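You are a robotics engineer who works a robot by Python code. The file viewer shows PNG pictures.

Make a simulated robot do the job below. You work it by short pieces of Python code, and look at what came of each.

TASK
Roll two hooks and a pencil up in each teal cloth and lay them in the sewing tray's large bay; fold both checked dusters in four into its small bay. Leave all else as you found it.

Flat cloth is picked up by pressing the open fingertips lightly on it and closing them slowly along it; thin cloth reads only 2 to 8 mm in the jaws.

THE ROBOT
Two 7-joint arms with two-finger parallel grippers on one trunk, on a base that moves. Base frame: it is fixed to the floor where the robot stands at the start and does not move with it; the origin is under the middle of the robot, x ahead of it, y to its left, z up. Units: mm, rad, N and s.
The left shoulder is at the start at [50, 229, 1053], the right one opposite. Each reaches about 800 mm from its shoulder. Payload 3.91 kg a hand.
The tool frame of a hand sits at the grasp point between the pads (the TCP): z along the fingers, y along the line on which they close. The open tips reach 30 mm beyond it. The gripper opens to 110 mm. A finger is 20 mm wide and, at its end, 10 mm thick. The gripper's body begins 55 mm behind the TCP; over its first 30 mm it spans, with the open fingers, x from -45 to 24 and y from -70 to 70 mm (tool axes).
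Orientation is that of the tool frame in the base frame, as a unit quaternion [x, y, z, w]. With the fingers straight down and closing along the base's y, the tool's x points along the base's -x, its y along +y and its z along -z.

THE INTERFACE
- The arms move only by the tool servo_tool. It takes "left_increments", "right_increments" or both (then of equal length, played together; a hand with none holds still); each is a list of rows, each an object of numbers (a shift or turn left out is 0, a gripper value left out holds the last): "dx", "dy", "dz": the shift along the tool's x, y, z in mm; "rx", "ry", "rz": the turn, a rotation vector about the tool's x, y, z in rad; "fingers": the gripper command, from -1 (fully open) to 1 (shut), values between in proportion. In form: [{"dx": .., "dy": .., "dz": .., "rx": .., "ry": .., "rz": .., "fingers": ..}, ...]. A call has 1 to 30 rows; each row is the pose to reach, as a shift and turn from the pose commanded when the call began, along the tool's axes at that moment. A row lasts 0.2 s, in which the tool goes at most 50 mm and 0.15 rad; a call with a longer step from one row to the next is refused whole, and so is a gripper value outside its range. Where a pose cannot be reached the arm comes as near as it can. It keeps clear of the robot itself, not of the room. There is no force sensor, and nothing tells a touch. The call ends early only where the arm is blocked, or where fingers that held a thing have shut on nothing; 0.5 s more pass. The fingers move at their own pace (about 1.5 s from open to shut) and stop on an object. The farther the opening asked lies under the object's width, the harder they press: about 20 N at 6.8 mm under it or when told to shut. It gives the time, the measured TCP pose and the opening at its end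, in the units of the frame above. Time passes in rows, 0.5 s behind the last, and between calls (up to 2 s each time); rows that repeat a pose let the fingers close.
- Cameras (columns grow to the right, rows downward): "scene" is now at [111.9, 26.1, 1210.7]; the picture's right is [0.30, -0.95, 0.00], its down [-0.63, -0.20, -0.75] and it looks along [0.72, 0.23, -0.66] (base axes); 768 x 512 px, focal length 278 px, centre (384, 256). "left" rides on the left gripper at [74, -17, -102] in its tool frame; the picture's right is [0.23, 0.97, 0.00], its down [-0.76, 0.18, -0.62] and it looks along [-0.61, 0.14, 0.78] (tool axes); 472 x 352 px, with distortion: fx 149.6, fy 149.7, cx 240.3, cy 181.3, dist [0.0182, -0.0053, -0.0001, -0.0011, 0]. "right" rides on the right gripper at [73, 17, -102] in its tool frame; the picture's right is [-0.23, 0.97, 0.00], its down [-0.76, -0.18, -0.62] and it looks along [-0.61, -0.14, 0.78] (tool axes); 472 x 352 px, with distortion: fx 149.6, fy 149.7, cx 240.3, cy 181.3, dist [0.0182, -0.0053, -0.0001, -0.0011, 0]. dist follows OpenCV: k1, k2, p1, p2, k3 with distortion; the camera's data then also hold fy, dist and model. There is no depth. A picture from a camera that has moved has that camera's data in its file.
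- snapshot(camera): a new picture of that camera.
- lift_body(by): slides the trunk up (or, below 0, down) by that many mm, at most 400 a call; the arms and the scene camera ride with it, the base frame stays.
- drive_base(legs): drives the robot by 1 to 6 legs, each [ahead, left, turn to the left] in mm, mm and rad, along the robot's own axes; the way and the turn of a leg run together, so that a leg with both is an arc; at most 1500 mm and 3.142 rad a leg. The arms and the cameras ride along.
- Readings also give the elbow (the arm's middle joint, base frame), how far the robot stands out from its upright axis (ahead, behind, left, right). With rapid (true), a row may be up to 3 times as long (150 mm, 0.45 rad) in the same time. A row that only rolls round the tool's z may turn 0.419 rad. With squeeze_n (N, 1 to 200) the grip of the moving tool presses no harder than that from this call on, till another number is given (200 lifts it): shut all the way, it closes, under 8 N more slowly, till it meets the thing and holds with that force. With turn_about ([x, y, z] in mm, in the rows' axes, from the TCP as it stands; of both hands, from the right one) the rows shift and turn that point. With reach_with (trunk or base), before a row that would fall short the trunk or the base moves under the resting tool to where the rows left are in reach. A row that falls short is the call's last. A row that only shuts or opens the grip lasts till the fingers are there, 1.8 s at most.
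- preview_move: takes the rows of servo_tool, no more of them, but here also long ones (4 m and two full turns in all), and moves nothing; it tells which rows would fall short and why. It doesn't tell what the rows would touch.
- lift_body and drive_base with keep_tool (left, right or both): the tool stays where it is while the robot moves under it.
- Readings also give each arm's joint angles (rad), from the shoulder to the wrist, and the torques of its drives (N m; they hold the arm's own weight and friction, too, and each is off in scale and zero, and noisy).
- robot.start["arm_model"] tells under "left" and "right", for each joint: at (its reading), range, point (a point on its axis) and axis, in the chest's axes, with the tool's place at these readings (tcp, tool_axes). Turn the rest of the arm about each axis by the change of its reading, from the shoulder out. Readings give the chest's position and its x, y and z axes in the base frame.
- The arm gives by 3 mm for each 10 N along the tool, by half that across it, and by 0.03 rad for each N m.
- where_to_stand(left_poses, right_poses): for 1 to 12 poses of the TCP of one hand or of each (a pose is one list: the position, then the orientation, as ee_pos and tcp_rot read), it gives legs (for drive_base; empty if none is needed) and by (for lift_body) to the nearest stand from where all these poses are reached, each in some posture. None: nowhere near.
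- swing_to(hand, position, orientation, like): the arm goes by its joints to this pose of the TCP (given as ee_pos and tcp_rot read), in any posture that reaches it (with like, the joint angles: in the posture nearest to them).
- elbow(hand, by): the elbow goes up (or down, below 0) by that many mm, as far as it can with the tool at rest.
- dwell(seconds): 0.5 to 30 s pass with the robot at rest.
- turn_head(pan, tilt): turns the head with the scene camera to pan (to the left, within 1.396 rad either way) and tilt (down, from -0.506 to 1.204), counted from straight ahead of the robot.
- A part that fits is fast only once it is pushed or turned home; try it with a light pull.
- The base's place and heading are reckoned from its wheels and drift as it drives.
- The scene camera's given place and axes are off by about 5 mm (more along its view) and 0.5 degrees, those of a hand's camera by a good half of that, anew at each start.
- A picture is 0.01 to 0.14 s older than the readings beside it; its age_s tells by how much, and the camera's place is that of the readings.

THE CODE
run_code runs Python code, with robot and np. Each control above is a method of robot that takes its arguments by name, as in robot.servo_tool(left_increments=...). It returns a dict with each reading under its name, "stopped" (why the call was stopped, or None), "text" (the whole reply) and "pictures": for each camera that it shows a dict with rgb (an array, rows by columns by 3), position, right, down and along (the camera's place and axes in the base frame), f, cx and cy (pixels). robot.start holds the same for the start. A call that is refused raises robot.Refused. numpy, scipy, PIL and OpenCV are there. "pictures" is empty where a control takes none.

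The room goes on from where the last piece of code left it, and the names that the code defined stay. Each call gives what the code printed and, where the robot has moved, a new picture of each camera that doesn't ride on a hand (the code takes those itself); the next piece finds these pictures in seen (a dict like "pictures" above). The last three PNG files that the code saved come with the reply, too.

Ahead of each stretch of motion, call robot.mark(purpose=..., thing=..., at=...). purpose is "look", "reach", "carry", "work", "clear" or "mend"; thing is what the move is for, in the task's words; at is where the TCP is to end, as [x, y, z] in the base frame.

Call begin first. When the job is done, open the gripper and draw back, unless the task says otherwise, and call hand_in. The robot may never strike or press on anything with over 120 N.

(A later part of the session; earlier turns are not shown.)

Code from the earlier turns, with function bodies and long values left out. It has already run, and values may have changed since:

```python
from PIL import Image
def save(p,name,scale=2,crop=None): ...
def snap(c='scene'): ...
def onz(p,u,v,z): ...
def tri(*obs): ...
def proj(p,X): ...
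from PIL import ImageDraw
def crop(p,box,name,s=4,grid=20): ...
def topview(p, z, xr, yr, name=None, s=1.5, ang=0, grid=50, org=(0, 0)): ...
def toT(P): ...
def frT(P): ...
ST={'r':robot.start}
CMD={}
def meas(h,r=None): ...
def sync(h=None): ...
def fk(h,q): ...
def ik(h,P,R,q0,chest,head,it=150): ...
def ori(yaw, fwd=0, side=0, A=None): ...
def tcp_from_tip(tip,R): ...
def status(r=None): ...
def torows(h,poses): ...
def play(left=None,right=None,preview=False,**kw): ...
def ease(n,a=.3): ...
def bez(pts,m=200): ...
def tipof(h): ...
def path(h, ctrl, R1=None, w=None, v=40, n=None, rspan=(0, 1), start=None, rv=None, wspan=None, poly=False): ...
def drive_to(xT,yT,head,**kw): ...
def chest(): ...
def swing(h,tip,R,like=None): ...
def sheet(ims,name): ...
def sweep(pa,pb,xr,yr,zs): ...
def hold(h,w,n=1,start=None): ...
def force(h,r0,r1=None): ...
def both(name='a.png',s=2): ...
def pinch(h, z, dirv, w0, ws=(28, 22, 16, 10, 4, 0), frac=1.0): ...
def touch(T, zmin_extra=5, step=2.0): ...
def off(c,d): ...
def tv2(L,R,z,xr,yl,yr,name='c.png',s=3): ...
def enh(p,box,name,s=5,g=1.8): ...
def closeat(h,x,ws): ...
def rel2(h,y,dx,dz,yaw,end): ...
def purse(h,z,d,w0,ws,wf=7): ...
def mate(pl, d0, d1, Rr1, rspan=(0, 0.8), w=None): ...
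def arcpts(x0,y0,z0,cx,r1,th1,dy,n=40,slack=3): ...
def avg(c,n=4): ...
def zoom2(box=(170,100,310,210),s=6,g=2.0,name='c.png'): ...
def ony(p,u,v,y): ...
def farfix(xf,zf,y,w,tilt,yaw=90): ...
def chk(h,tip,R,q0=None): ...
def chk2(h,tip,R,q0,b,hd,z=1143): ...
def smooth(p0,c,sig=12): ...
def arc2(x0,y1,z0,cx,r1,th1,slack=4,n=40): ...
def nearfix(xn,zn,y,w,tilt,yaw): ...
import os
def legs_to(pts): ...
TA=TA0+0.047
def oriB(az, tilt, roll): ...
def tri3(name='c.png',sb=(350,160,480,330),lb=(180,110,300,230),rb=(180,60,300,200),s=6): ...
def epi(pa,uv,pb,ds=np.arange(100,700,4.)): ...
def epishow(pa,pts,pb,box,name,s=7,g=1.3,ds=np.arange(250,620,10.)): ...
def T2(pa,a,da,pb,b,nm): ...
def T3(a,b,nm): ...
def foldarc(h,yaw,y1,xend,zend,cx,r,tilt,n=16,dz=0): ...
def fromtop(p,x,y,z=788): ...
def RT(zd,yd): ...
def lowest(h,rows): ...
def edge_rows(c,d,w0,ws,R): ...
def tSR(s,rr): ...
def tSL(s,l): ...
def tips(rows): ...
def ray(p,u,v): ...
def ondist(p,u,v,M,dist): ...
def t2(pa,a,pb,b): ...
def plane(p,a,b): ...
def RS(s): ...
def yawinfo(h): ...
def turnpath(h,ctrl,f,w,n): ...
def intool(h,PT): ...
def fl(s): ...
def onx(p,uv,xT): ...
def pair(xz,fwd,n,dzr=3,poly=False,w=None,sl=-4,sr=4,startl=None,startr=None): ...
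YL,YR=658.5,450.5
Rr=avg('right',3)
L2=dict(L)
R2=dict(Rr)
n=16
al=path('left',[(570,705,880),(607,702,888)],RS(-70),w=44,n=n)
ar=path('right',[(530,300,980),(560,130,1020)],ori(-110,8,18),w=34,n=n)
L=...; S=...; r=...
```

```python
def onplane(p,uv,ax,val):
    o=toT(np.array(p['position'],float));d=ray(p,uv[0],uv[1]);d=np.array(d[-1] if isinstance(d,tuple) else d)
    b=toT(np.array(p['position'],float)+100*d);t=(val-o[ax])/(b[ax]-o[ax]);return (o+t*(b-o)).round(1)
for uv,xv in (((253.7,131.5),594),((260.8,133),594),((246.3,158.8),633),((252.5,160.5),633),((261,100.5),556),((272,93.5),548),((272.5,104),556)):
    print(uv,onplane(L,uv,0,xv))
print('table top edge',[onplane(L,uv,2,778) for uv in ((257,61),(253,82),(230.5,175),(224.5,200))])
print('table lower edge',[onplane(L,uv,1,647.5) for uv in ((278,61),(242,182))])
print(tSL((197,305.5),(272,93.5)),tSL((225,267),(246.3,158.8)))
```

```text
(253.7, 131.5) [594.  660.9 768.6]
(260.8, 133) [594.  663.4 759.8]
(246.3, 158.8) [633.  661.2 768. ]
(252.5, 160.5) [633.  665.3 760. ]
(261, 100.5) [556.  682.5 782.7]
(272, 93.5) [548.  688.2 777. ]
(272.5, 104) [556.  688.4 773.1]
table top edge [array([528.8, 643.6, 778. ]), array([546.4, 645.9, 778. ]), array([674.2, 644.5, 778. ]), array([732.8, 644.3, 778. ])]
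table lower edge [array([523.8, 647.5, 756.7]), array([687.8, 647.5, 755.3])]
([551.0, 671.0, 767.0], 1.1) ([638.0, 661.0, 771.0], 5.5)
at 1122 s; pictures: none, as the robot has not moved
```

```python
al=path('left',[(607,690,778),(607,675,778),(607,651,780)],RS(-70),w=56,wspan=(0,.4),v=10)
r=play(left=al,preview=True)
if 'every row' in r['text']:
    robot.mark(purpose='reach',thing='red checked duster',at=frT([607,679,790]).round().tolist())
    play(left=al);status()
    L=avg('left',3);enh(L,(180,70,320,220),'l.png',7,1.5)
```

```text
every row is in reach
left tipT [607.4 650.9 779.4] w 57.0 err [ 0.4 -0.1 -0.7] 0.002 q [ 0.95  1.02 -1.21  0.96  2.59 -1.65 -0.39] tq [15.68, 6.2, 4.88, 0.89, 0.65, -0.57, 0.12]
right tipT [559.9 129.9 929.6] w 34.0 err [ 0.   0.  -0.4] 0.0 q [ 1.9   1.23 -1.59  2.35  1.82 -1.36  0.02] tq [7.17, -3.08, 5.1, -1.72, -0.06, 0.64, 0.06]
t 1123.7 stopped None base [128.8, 310.2, 0.344] chest [130.6, 311.4, 1053.3] out [520.0, 300.0, 580.0, 570.0]
at 1124 s; pictures: scene, l.png
```

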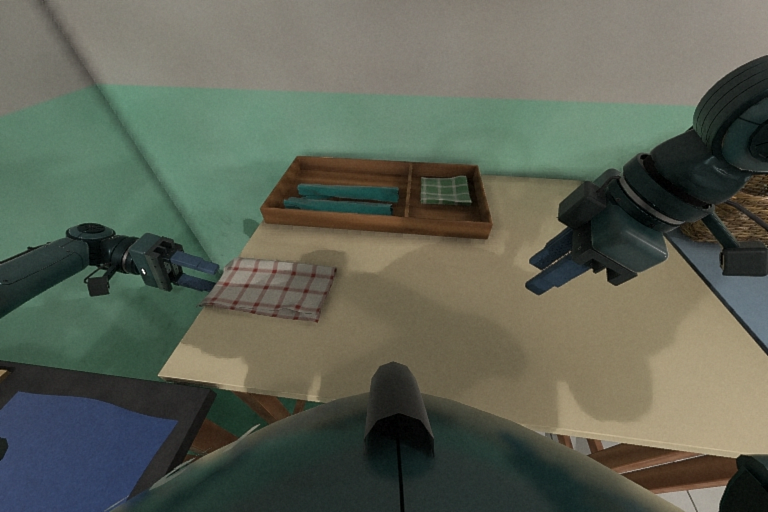

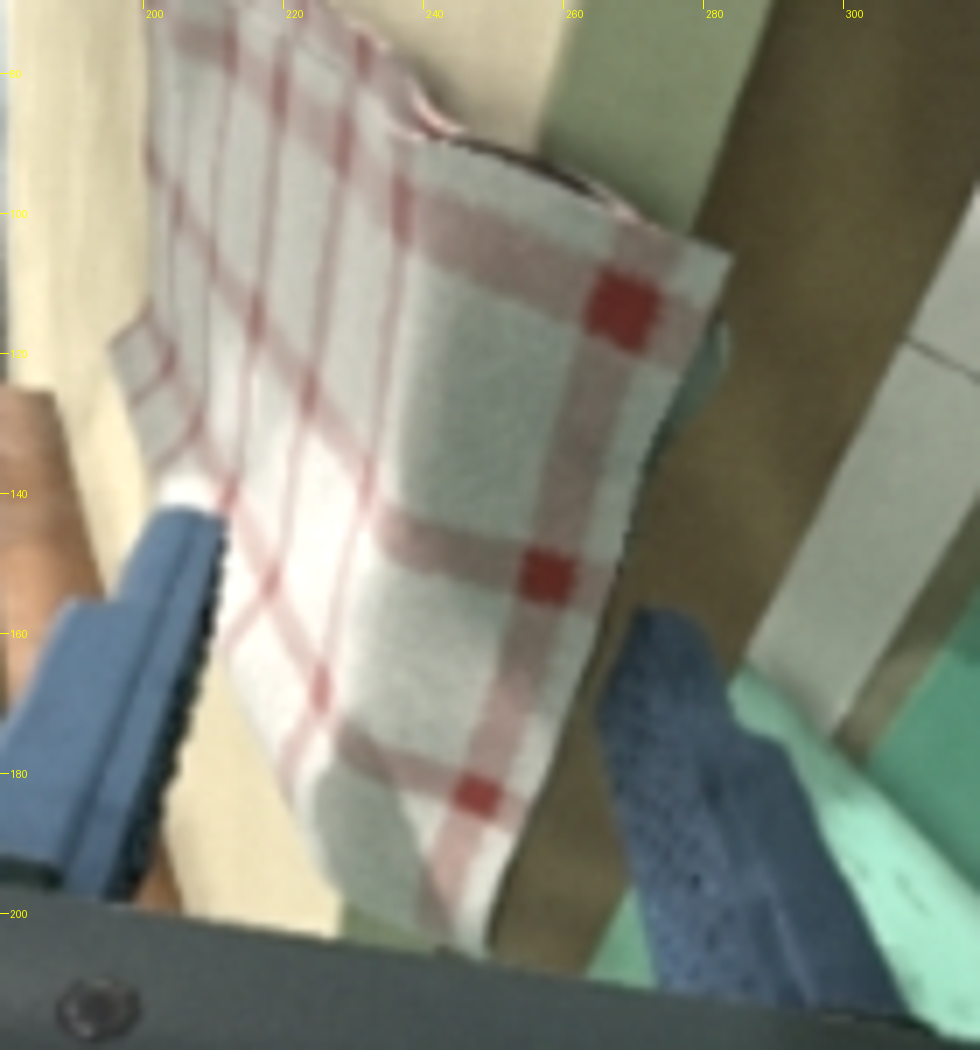

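```python
print(onplane(L,(257.7,152),0,594),onplane(L,(266.5,153.5),0,594),onplane(L,(257,88),2,778),onplane(L,(228,202),2,778))
al=path('left',[(607,646,780)],n=2)
for w,y in ((44,647),(32,648.5),(20,650),(8,650.5),(0,650.5),(0,650.5)):
    al+=path('left',[(607,y,781)],w=w,n=1,start=al[-1])
robot.mark(purpose='work',thing='red checked duster',at=frT([607,679,791]).round().tolist())
play(left=al);status()
L=avg('left',3);enh(L,(180,70,320,220),'l.png',7,1.5)
```

```text
[594.  661.2 768.8] [594.  663.4 760.3] [546.6 645.  778. ] [678.2 645.9 778. ]
left tipT [606.9 650.5 780.8] w 2.0 err [-0.  -0.  -0.3] 0.004 q [ 0.94  1.03 -1.21  0.97  2.59 -1.65 -0.38] tq [14.68, 6.5, 4.89, 1.56, 0.65, -0.42, 0.11]
right tipT [559.9 129.9 929.5] w 34.0 err [ 0.   0.  -0.5] 0.0 q [ 1.9   1.23 -1.59  2.35  1.82 -1.36  0.02] tq [7.83, -2.68, 4.78, -1.87, -0.06, 0.64, 0.07]
t 1126.1 stopped None base [128.8, 310.2, 0.344] chest [130.6, 311.4, 1053.3] out [520.0, 300.0, 580.0, 570.0]
at 1126 s; pictures: scene, l.png
```

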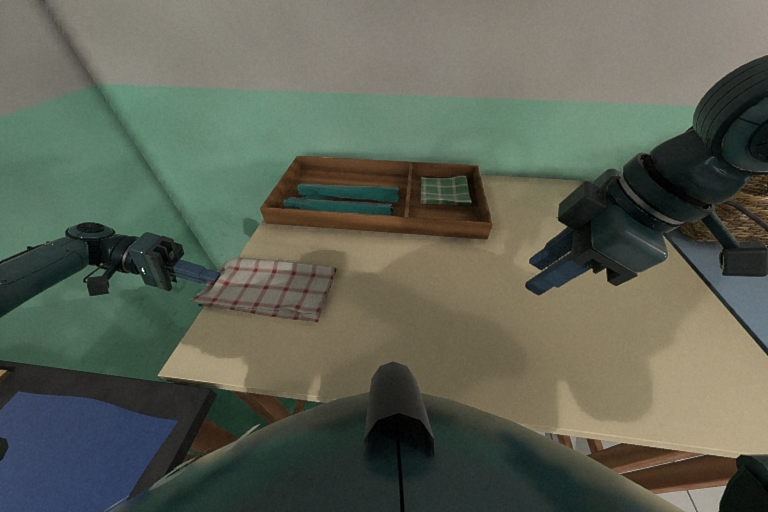

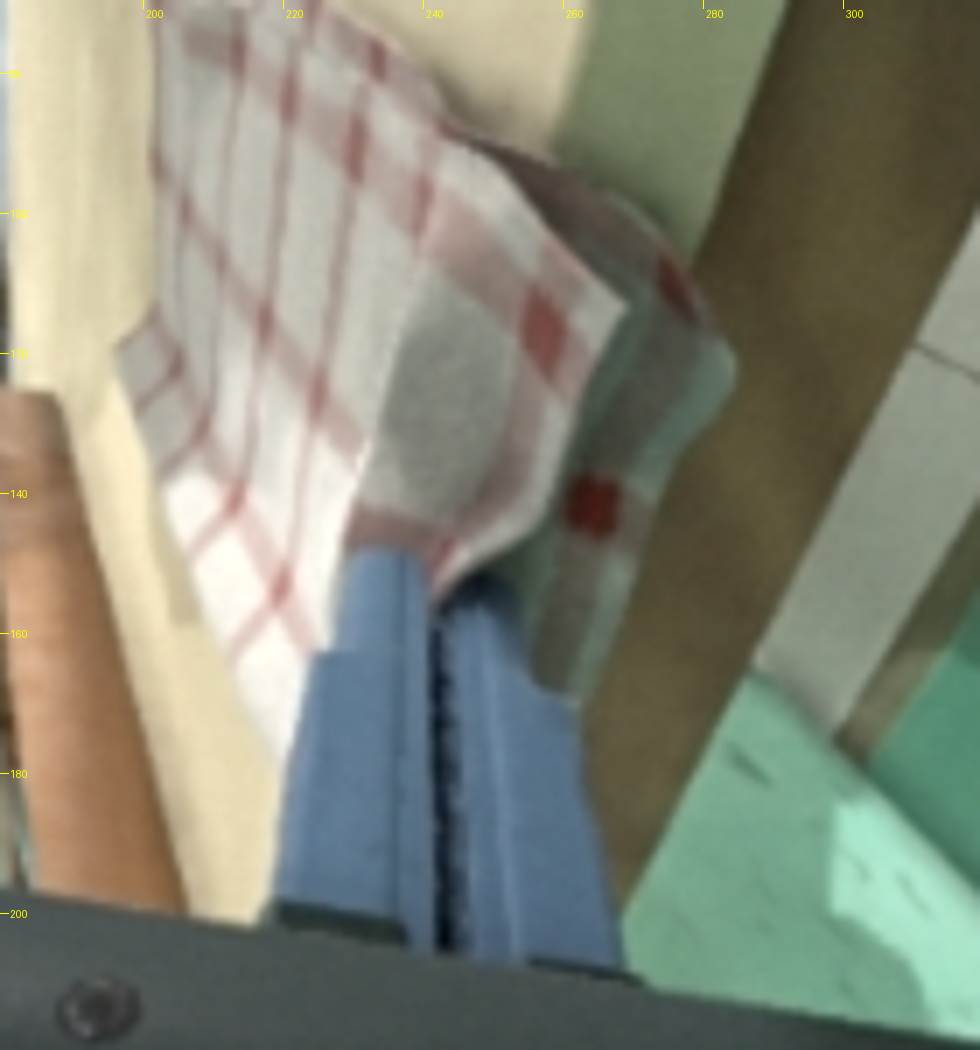

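```python
for xv in (582,586,590):
    print(xv,onplane(L,(264.3,142),0,xv),onplane(L,(271.5,144),0,xv))
print(onplane(L,(276,110.5),0,549),onplane(L,(284.5,122),0,553),onplane(L,(261.5,170),0,620))
S=avg('scene',4);enh(S,(170,245,260,325),'s.png',12,1.7)
L=avg('left',6);enh(L,(220,40,340,220),'l.png',7,2.2)
```

```text
582 [582.  662.7 768.6] [582.  665.8 762.7]
586 [586.  654.  762.6] [586.  657.3 756.2]
590 [590.  645.3 756.5] [590.  648.8 749.7]
[549.  693.8 789.8] [553.  698.6 785. ] [620.  653.  752.8]
at 1126 s; pictures: s.png, l.png
```

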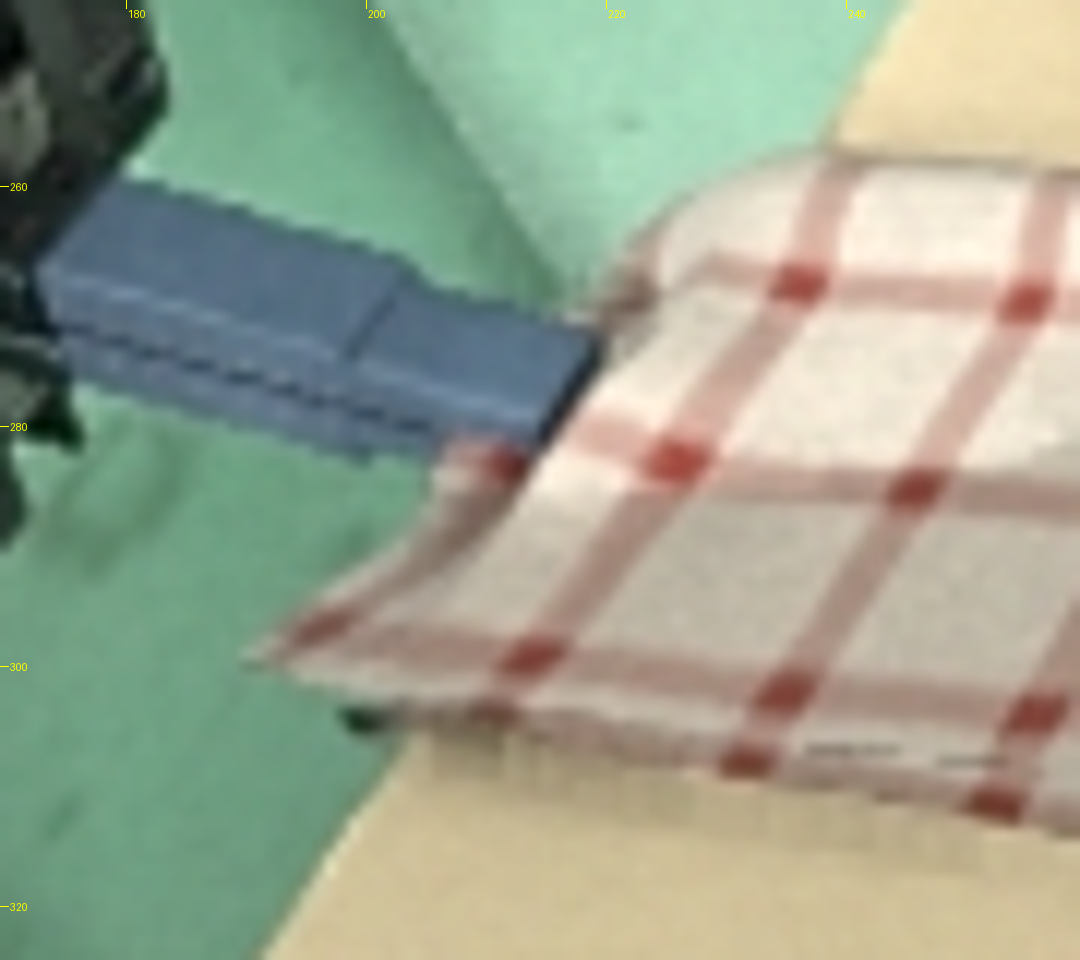

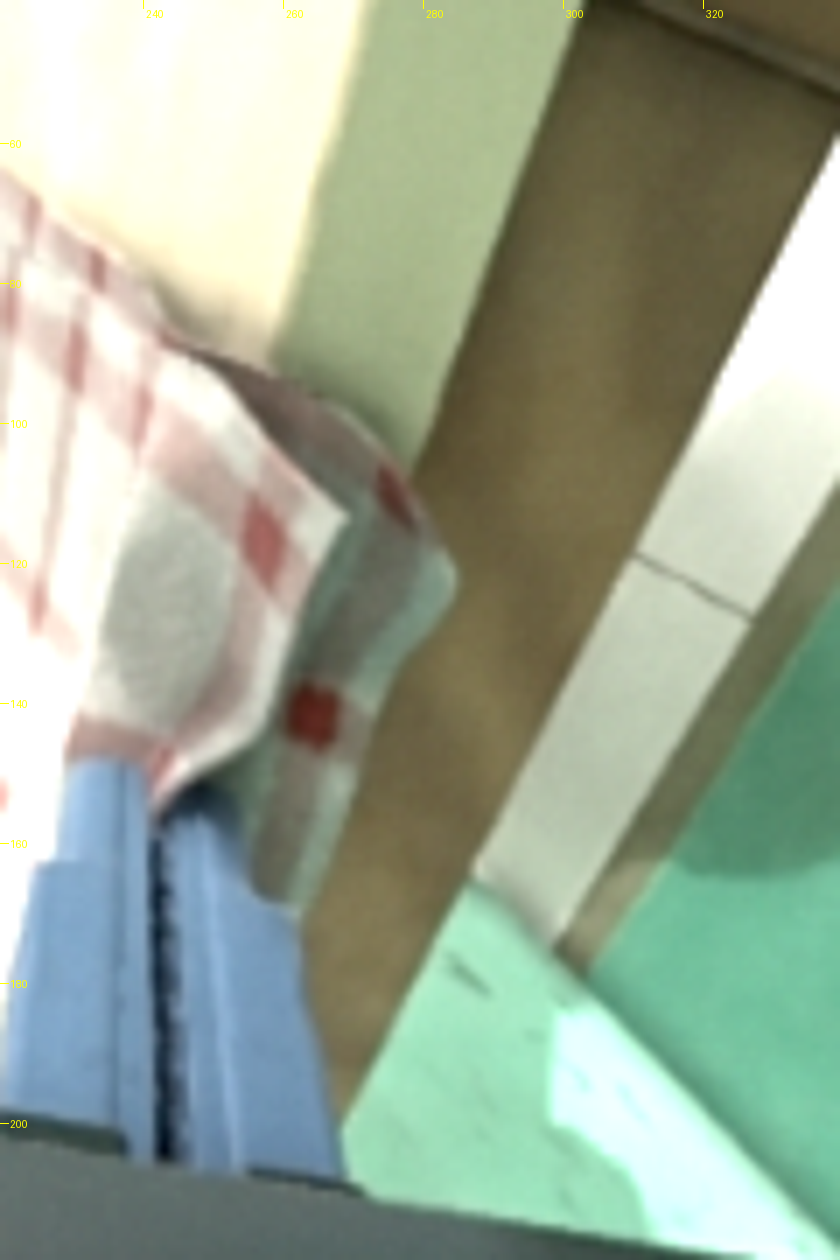

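```python
cd=np.array([0,np.cos(np.radians(70)),-np.sin(np.radians(70))])
def lowtip(y,z,w): return np.array([607,y,z])-cd*w/2
al=path('left',[(607,654,780)],w=35,n=2)
al+=path('left',[lowtip(668,744,70)],w=70,n=2,start=al[-1]);al+=hold('left',70,1,start=al[-1])
al+=path('left',[lowtip(645,744.5,70)],n=4,start=al[-1])
r=play(left=al,preview=True)
if 'every row' in r['text']:
    robot.mark(purpose='mend',thing='red checked duster',at=frT([607,661,788]).round().tolist())
    play(left=al);status()
    L=avg('left',4);enh(L,(200,70,320,220),'l.png',7,1.8)
```

```text
every row is in reach
left tipT [607.4 632.6 776.8] w 70.0 err [ 0.4 -0.4 -0.6] 0.004 q [ 0.92  1.03 -1.2   1.04  2.58 -1.58 -0.36] tq [14.27, 6.73, 5.27, 1.83, 0.68, -0.29, 0.17]
right tipT [559.9 129.8 929.5] w 34.0 err [-0.  -0.1 -0.5] 0.0 q [ 1.9   1.23 -1.59  2.35  1.82 -1.36  0.02] tq [7.44, -3.2, 5.0, -1.74, -0.05, 0.64, 0.01]
t 1128.3 stopped None base [128.8, 310.2, 0.344] chest [130.6, 311.4, 1053.3] out [520.0, 300.0, 560.0, 570.0]
at 1128 s; pictures: scene, l.png
```

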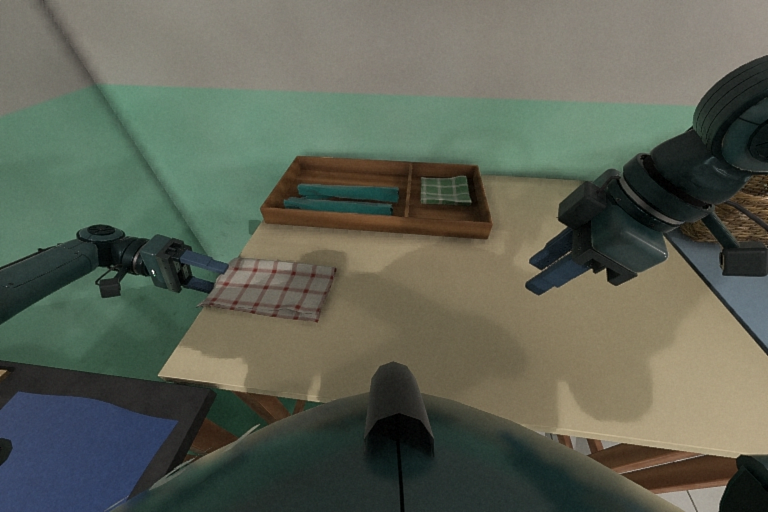

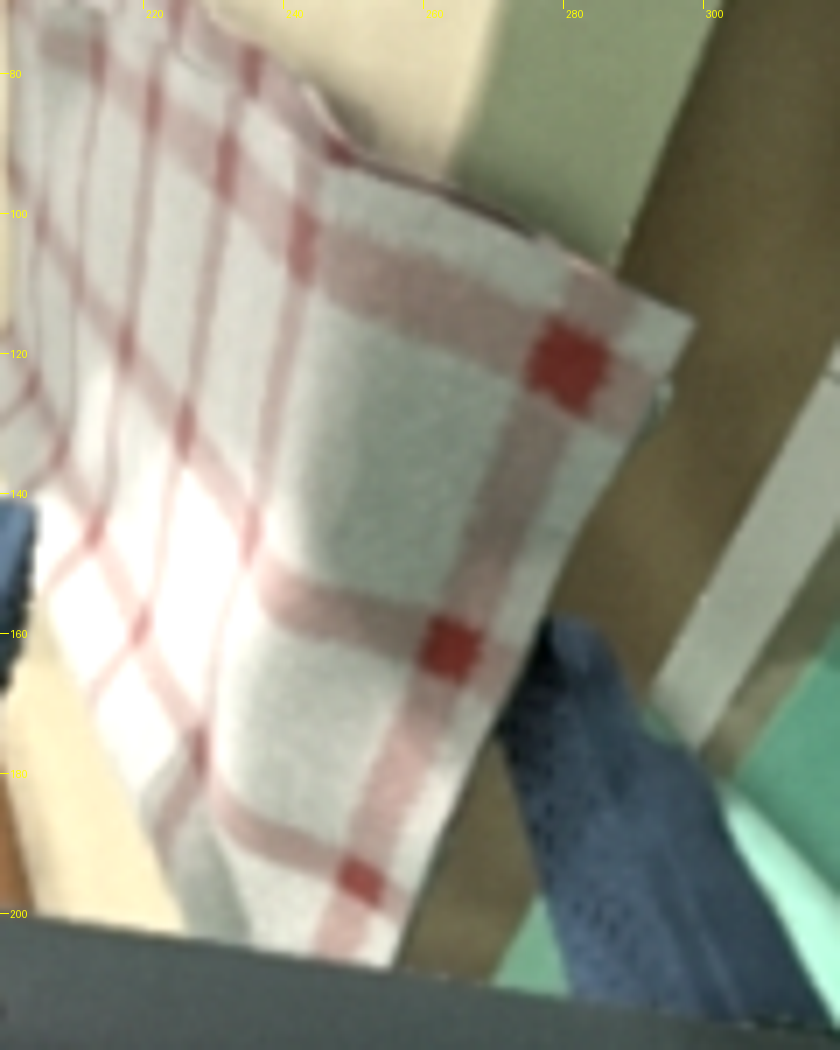

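```python
P=[(646.5,751),(652,757),(657,765),(658.5,773),(652,775)]
al=path('left',[lowtip(y,z,70) for y,z in P],n=8,poly=True)
robot.mark(purpose='mend',thing='red checked duster',at=frT([607,668,818]).round().tolist())
play(left=al);status()
L=avg('left',4);enh(L,(200,70,320,220),'l.png',7,1.8)
```

```text
left tipT [606.3 639.8 808.3] w 70.0 err [-0.7 -0.3  0.4] 0.004 q [ 0.95  1.08 -1.17  1.09  2.59 -1.61 -0.3 ] tq [13.79, 6.91, 5.43, 1.96, 0.78, -0.27, 0.16]
right tipT [559.8 129.8 929.5] w 34.0 err [-0.1 -0.1 -0.5] 0.0 q [ 1.9   1.23 -1.59  2.35  1.82 -1.36  0.02] tq [7.46, -2.88, 5.15, -1.84, -0.11, 0.59, 0.05]
t 1130.1 stopped None base [128.8, 310.2, 0.344] chest [130.6, 311.4, 1053.3] out [520.0, 300.0, 560.0, 570.0]
at 1130 s; pictures: scene, l.png
```

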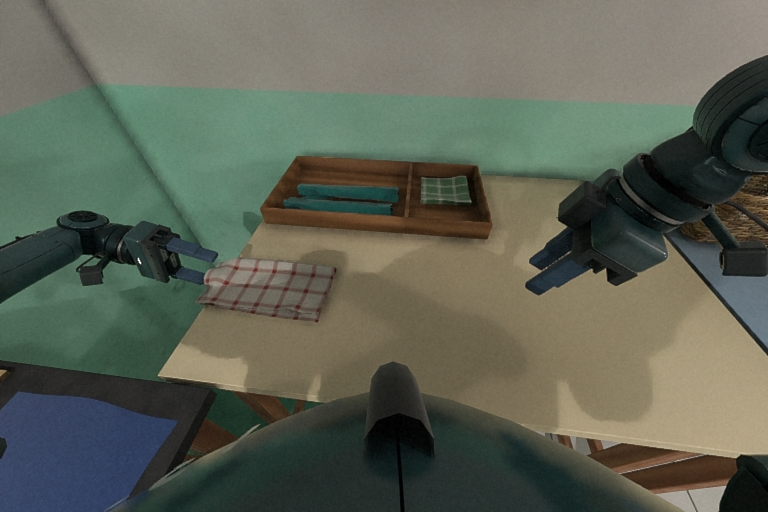

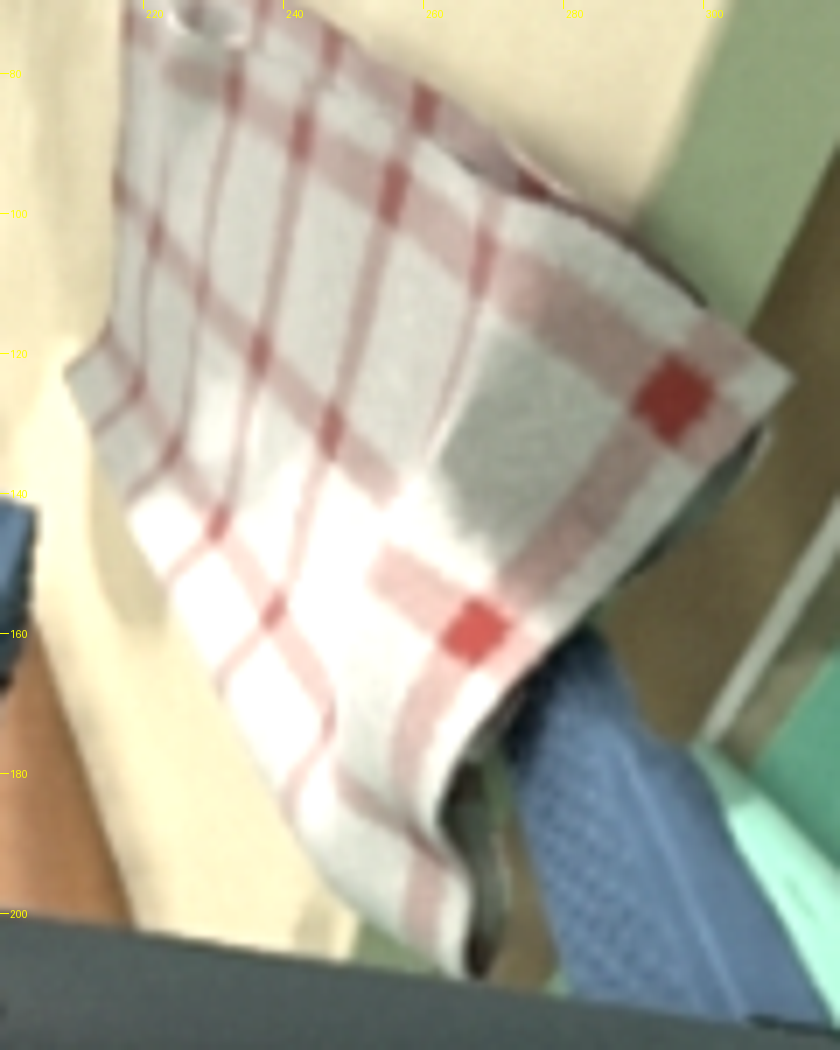

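```python
def padmarks(L,h,w,box,name,s=16,g=2.6,sgn=1):
    enh(L,box,name,s,g);I=Image.open(name);d=ImageDraw.Draw(I);p,R=CMD[h]
    for dep in (0,5,10,15,20):
        P=np.array([p+R.apply([x,sgn*w/2,30-dep]) for x in(-10,10)]);U=(proj(L,P)+.5-np.array(box[:2]))*s
        d.line([tuple(u) for u in U],fill='yellow',width=1);d.text(tuple(U[1]),str(dep),fill='cyan')
    I.save(name)
L=avg('left',8)
padmarks(L,'left',70,(250,135,315,215),'l.png',s=14)
S=avg('scene',4);enh(S,(170,240,250,320),'s.png',12,1.7)
```

```text
at 1130 s; pictures: l.png, s.png
```

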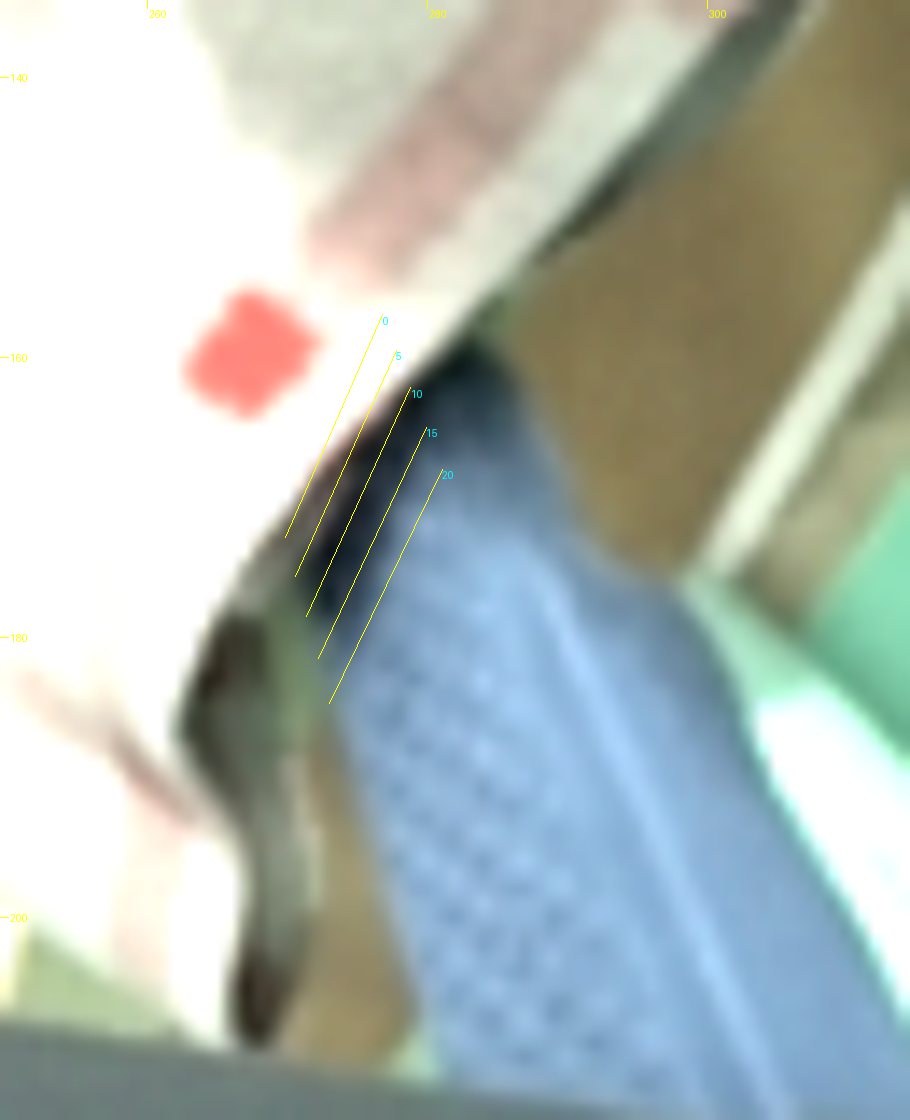

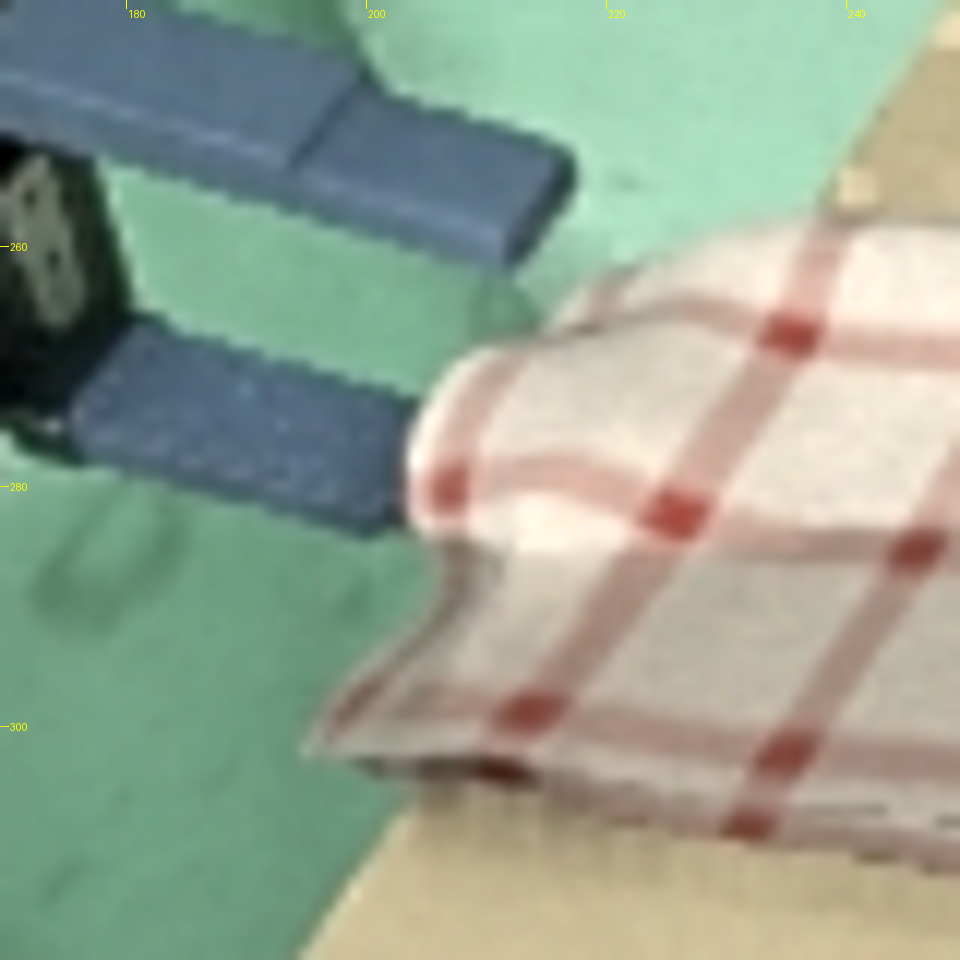

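```python
P=[(659,779),(659,788),(655,791),(646,790.5)]
al=path('left',[lowtip(y,z,70) for y,z in P],n=7,poly=True)
play(left=al);status()
L=avg('left',8)
padmarks(L,'left',70,(245,125,320,215),'l.png',s=12,g=2.0)
S=avg('scene',4);enh(S,(170,235,250,320),'s.png',12,1.7)
```

```text
left tipT [607.  633.6 823.2] w 70.0 err [-0.1 -0.4 -0.1] 0.002 q [ 0.99  1.1  -1.2   1.15  2.61 -1.58 -0.26] tq [14.13, 5.8, 5.5, 1.82, 0.72, -0.16, 0.07]
right tipT [559.7 129.8 929.5] w 34.0 err [-0.1 -0.1 -0.5] 0.003 q [ 1.9   1.23 -1.59  2.35  1.82 -1.36  0.02] tq [8.11, -3.79, 5.36, -1.75, -0.13, 0.62, 0.05]
t 1132.0 stopped None base [128.8, 310.2, 0.344] chest [130.6, 311.4, 1053.0] out [520.0, 300.0, 560.0, 570.0]
at 1132 s; pictures: scene, l.png, s.png
```

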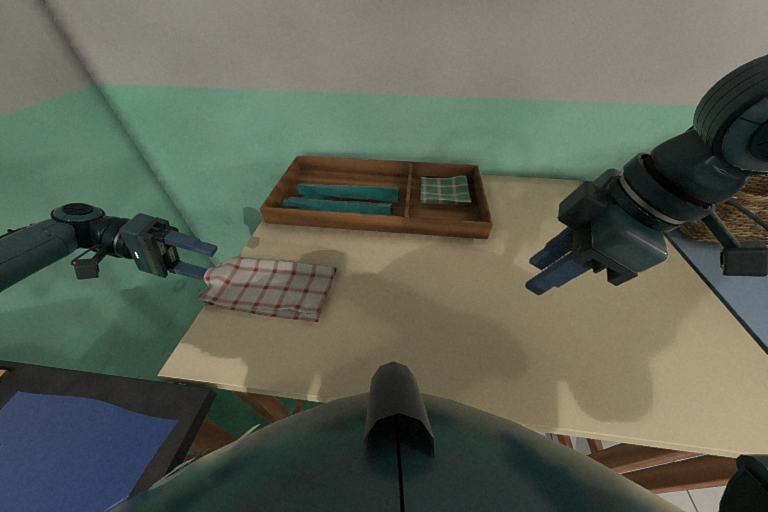

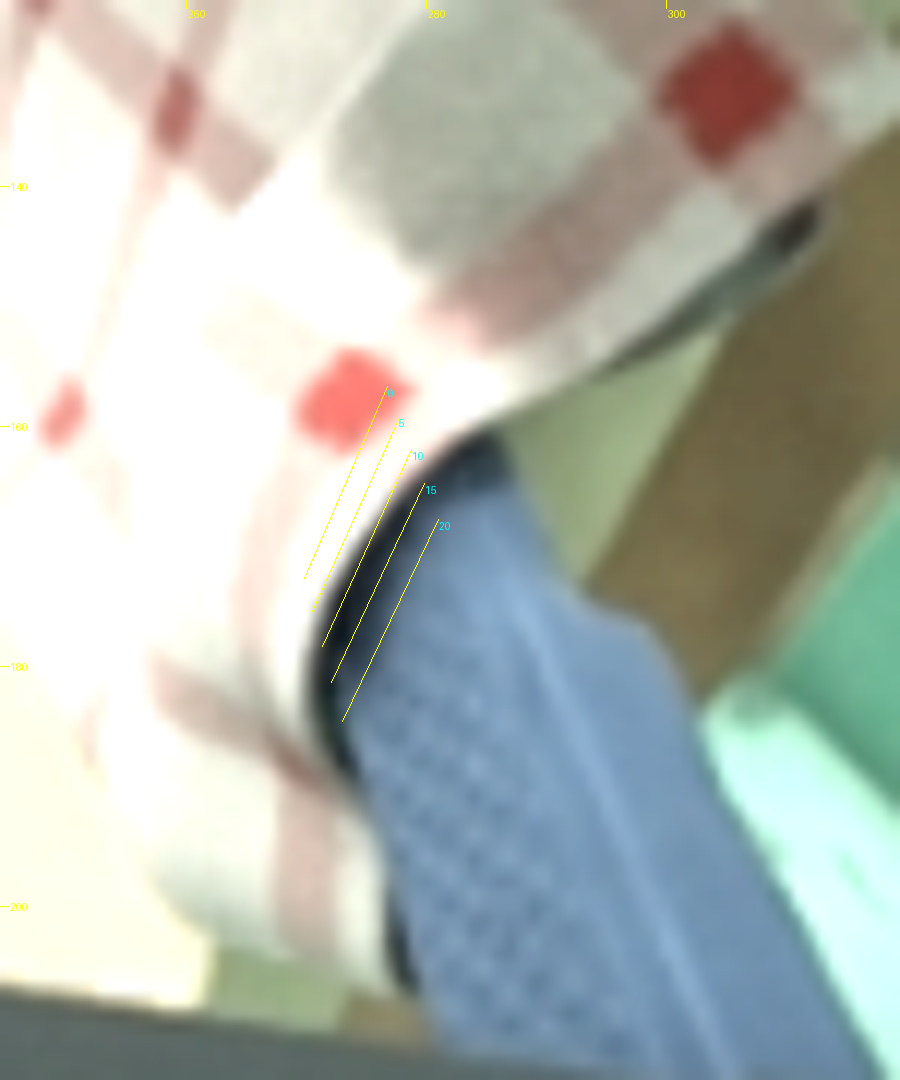

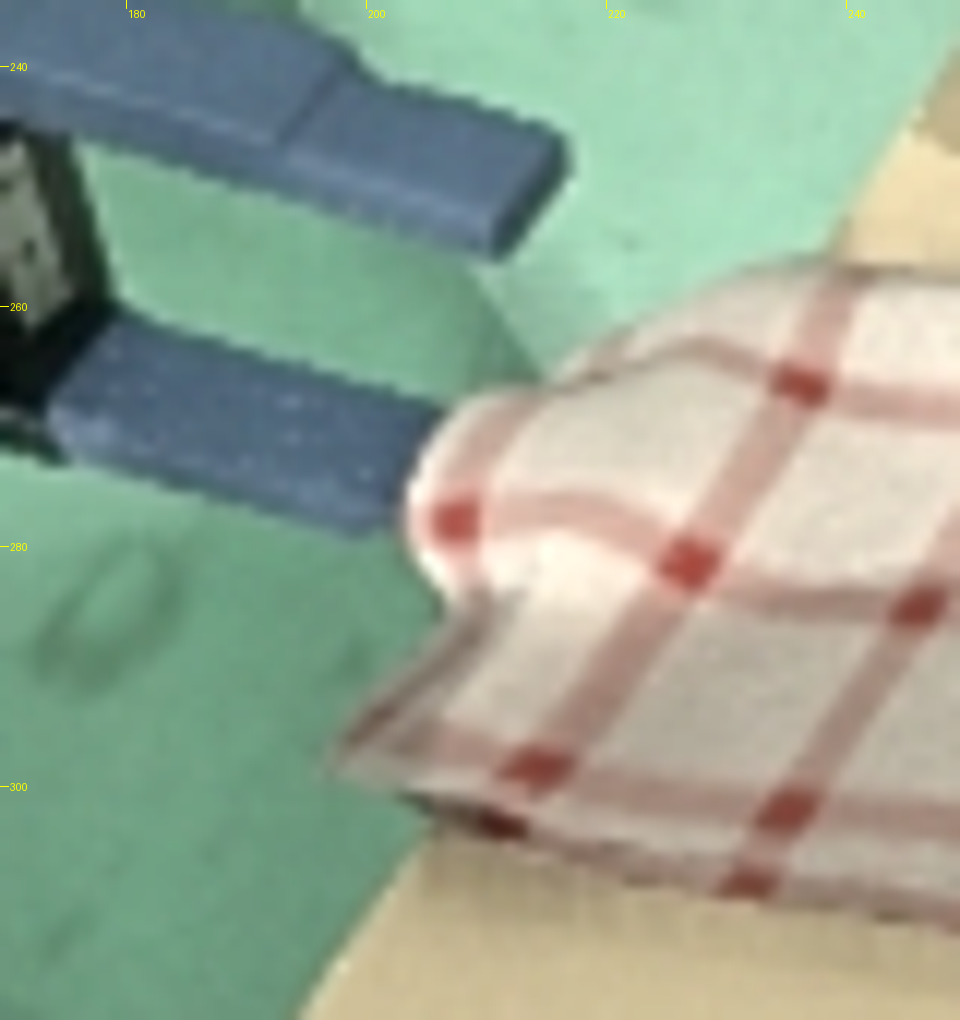

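```python
al=[];st=None
for w in (58,46,34,22,10,0,0):
    al+=path('left',[lowtip(647,792,max(w,0)+4)],w=w,n=1,start=st);st=al[-1]
robot.mark(purpose='work',thing='red checked duster',at=frT([607,675,804]).round().tolist())
play(left=al);status()
L=avg('left',4);enh(L,(180,70,320,220),'l.png',7,1.5)
S=avg('scene',4);enh(S,(170,235,270,325),'s.png',10,1.7)
```

```text
left tipT [607.6 646.4 793.3] w 2.8 err [ 0.6  0.1 -0.6] 0.003 q [ 0.95  1.05 -1.2   1.02  2.59 -1.63 -0.35] tq [14.77, 6.42, 5.06, 1.96, 0.6, -0.29, 0.19]
right tipT [560.  129.7 929.3] w 34.0 err [ 0.1 -0.2 -0.7] 0.0 q [ 1.9   1.23 -1.59  2.35  1.82 -1.36  0.02] tq [7.68, -2.91, 5.53, -1.81, -0.09, 0.61, 0.03]
t 1133.7 stopped None base [128.8, 310.2, 0.344] chest [130.7, 311.5, 1053.0] out [520.0, 300.0, 570.0, 570.0]
at 1134 s; pictures: scene, l.png, s.png
```

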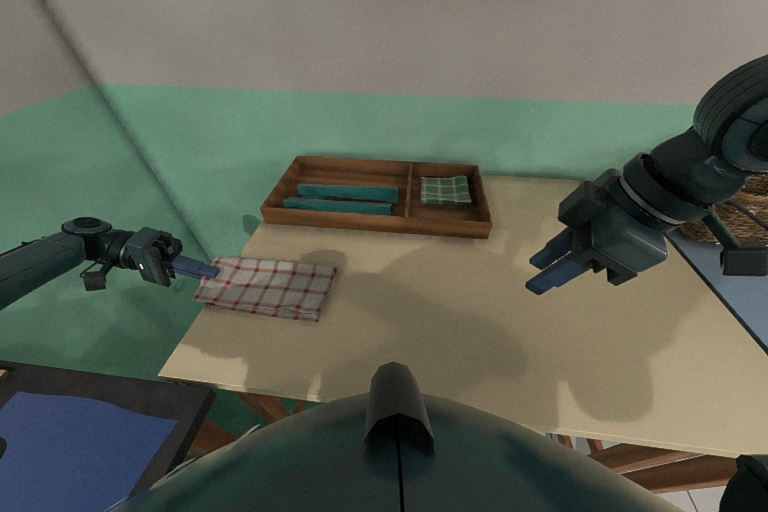

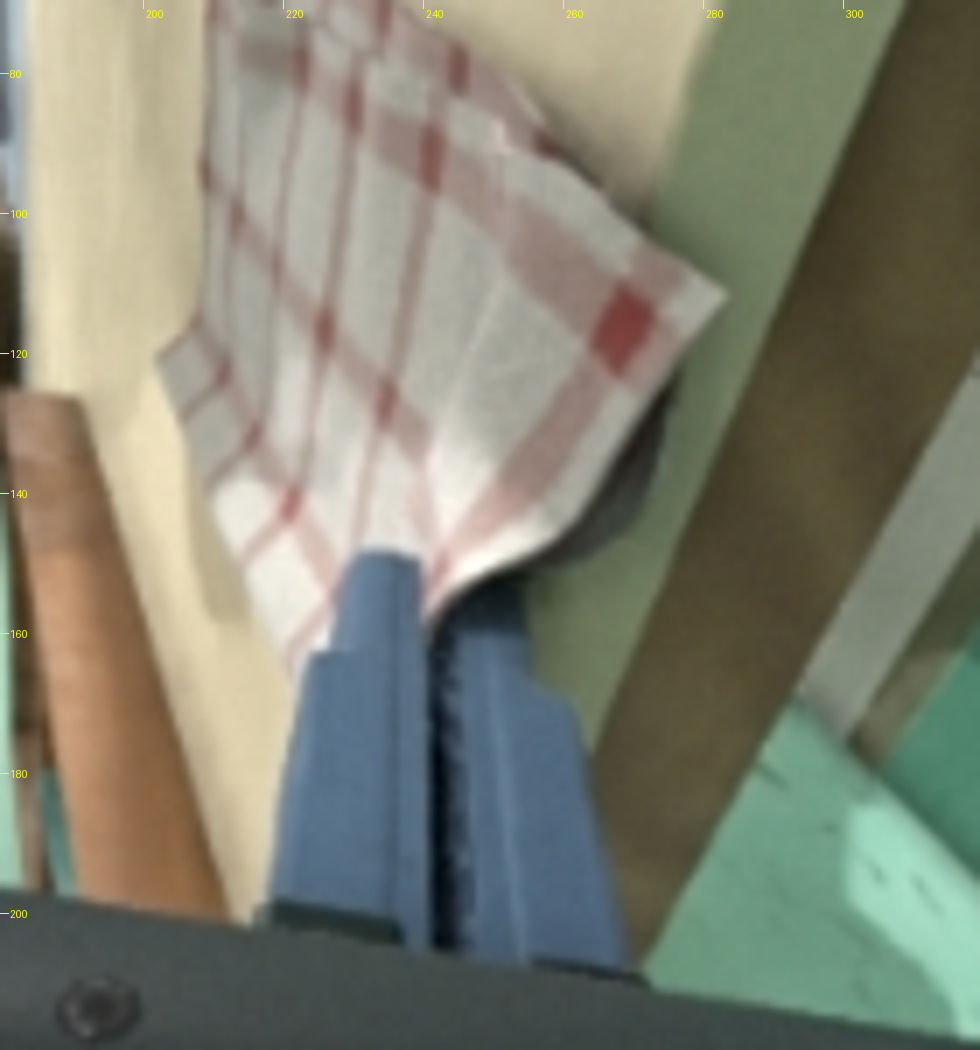

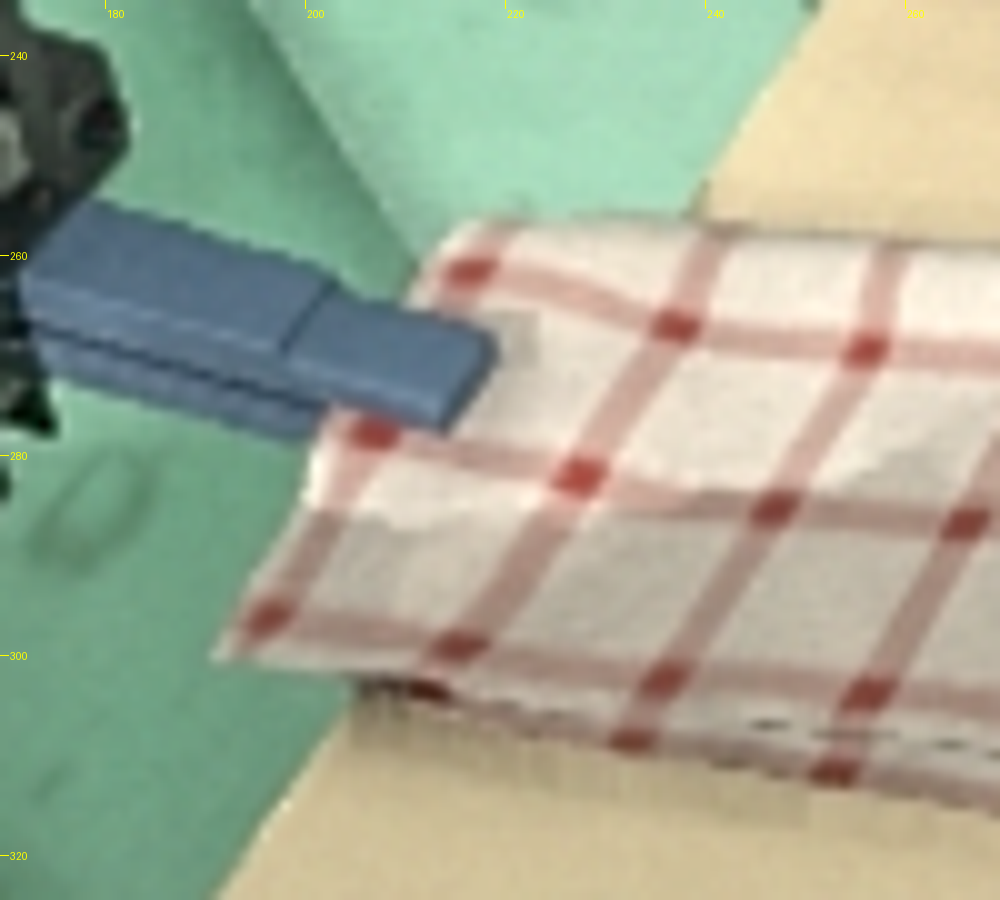

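```python
al=path('left',[(607,660,820),(607,700,850),(607,738,866)],RS(-34),v=14)
r=play(left=al,preview=True)
if 'every row' in r['text']:
    robot.mark(purpose='work',thing='red checked duster',at=frT([607,755,891]).round().tolist())
    play(left=al);status()
    L=avg('left',4);enh(L,(140,40,320,220),'l.png',6,1.5)
    S=avg('scene',4);enh(S,(110,200,310,340),'s.png',7,1.6)
```

```text
every row is in reach
left tipT [606.7 738.1 865.5] w 2.8 err [-0.4  0.1 -0.6] 0.004 q [ 1.35  1.2  -1.26  1.21  2.05 -1.69 -0.07] tq [13.6, 1.67, 5.86, 0.98, 0.42, -0.01, 0.11]
right tipT [559.9 129.6 929.4] w 34.0 err [ 0.  -0.3 -0.6] 0.0 q [ 1.9   1.23 -1.59  2.35  1.82 -1.36  0.02] tq [7.65, -2.79, 5.19, -1.74, -0.1, 0.63, 0.0]
t 1136.8 stopped None base [128.8, 310.2, 0.344] chest [130.6, 311.4, 1053.4] out [520.0, 300.0, 580.0, 570.0]
at 1137 s; pictures: scene, l.png, s.png
```

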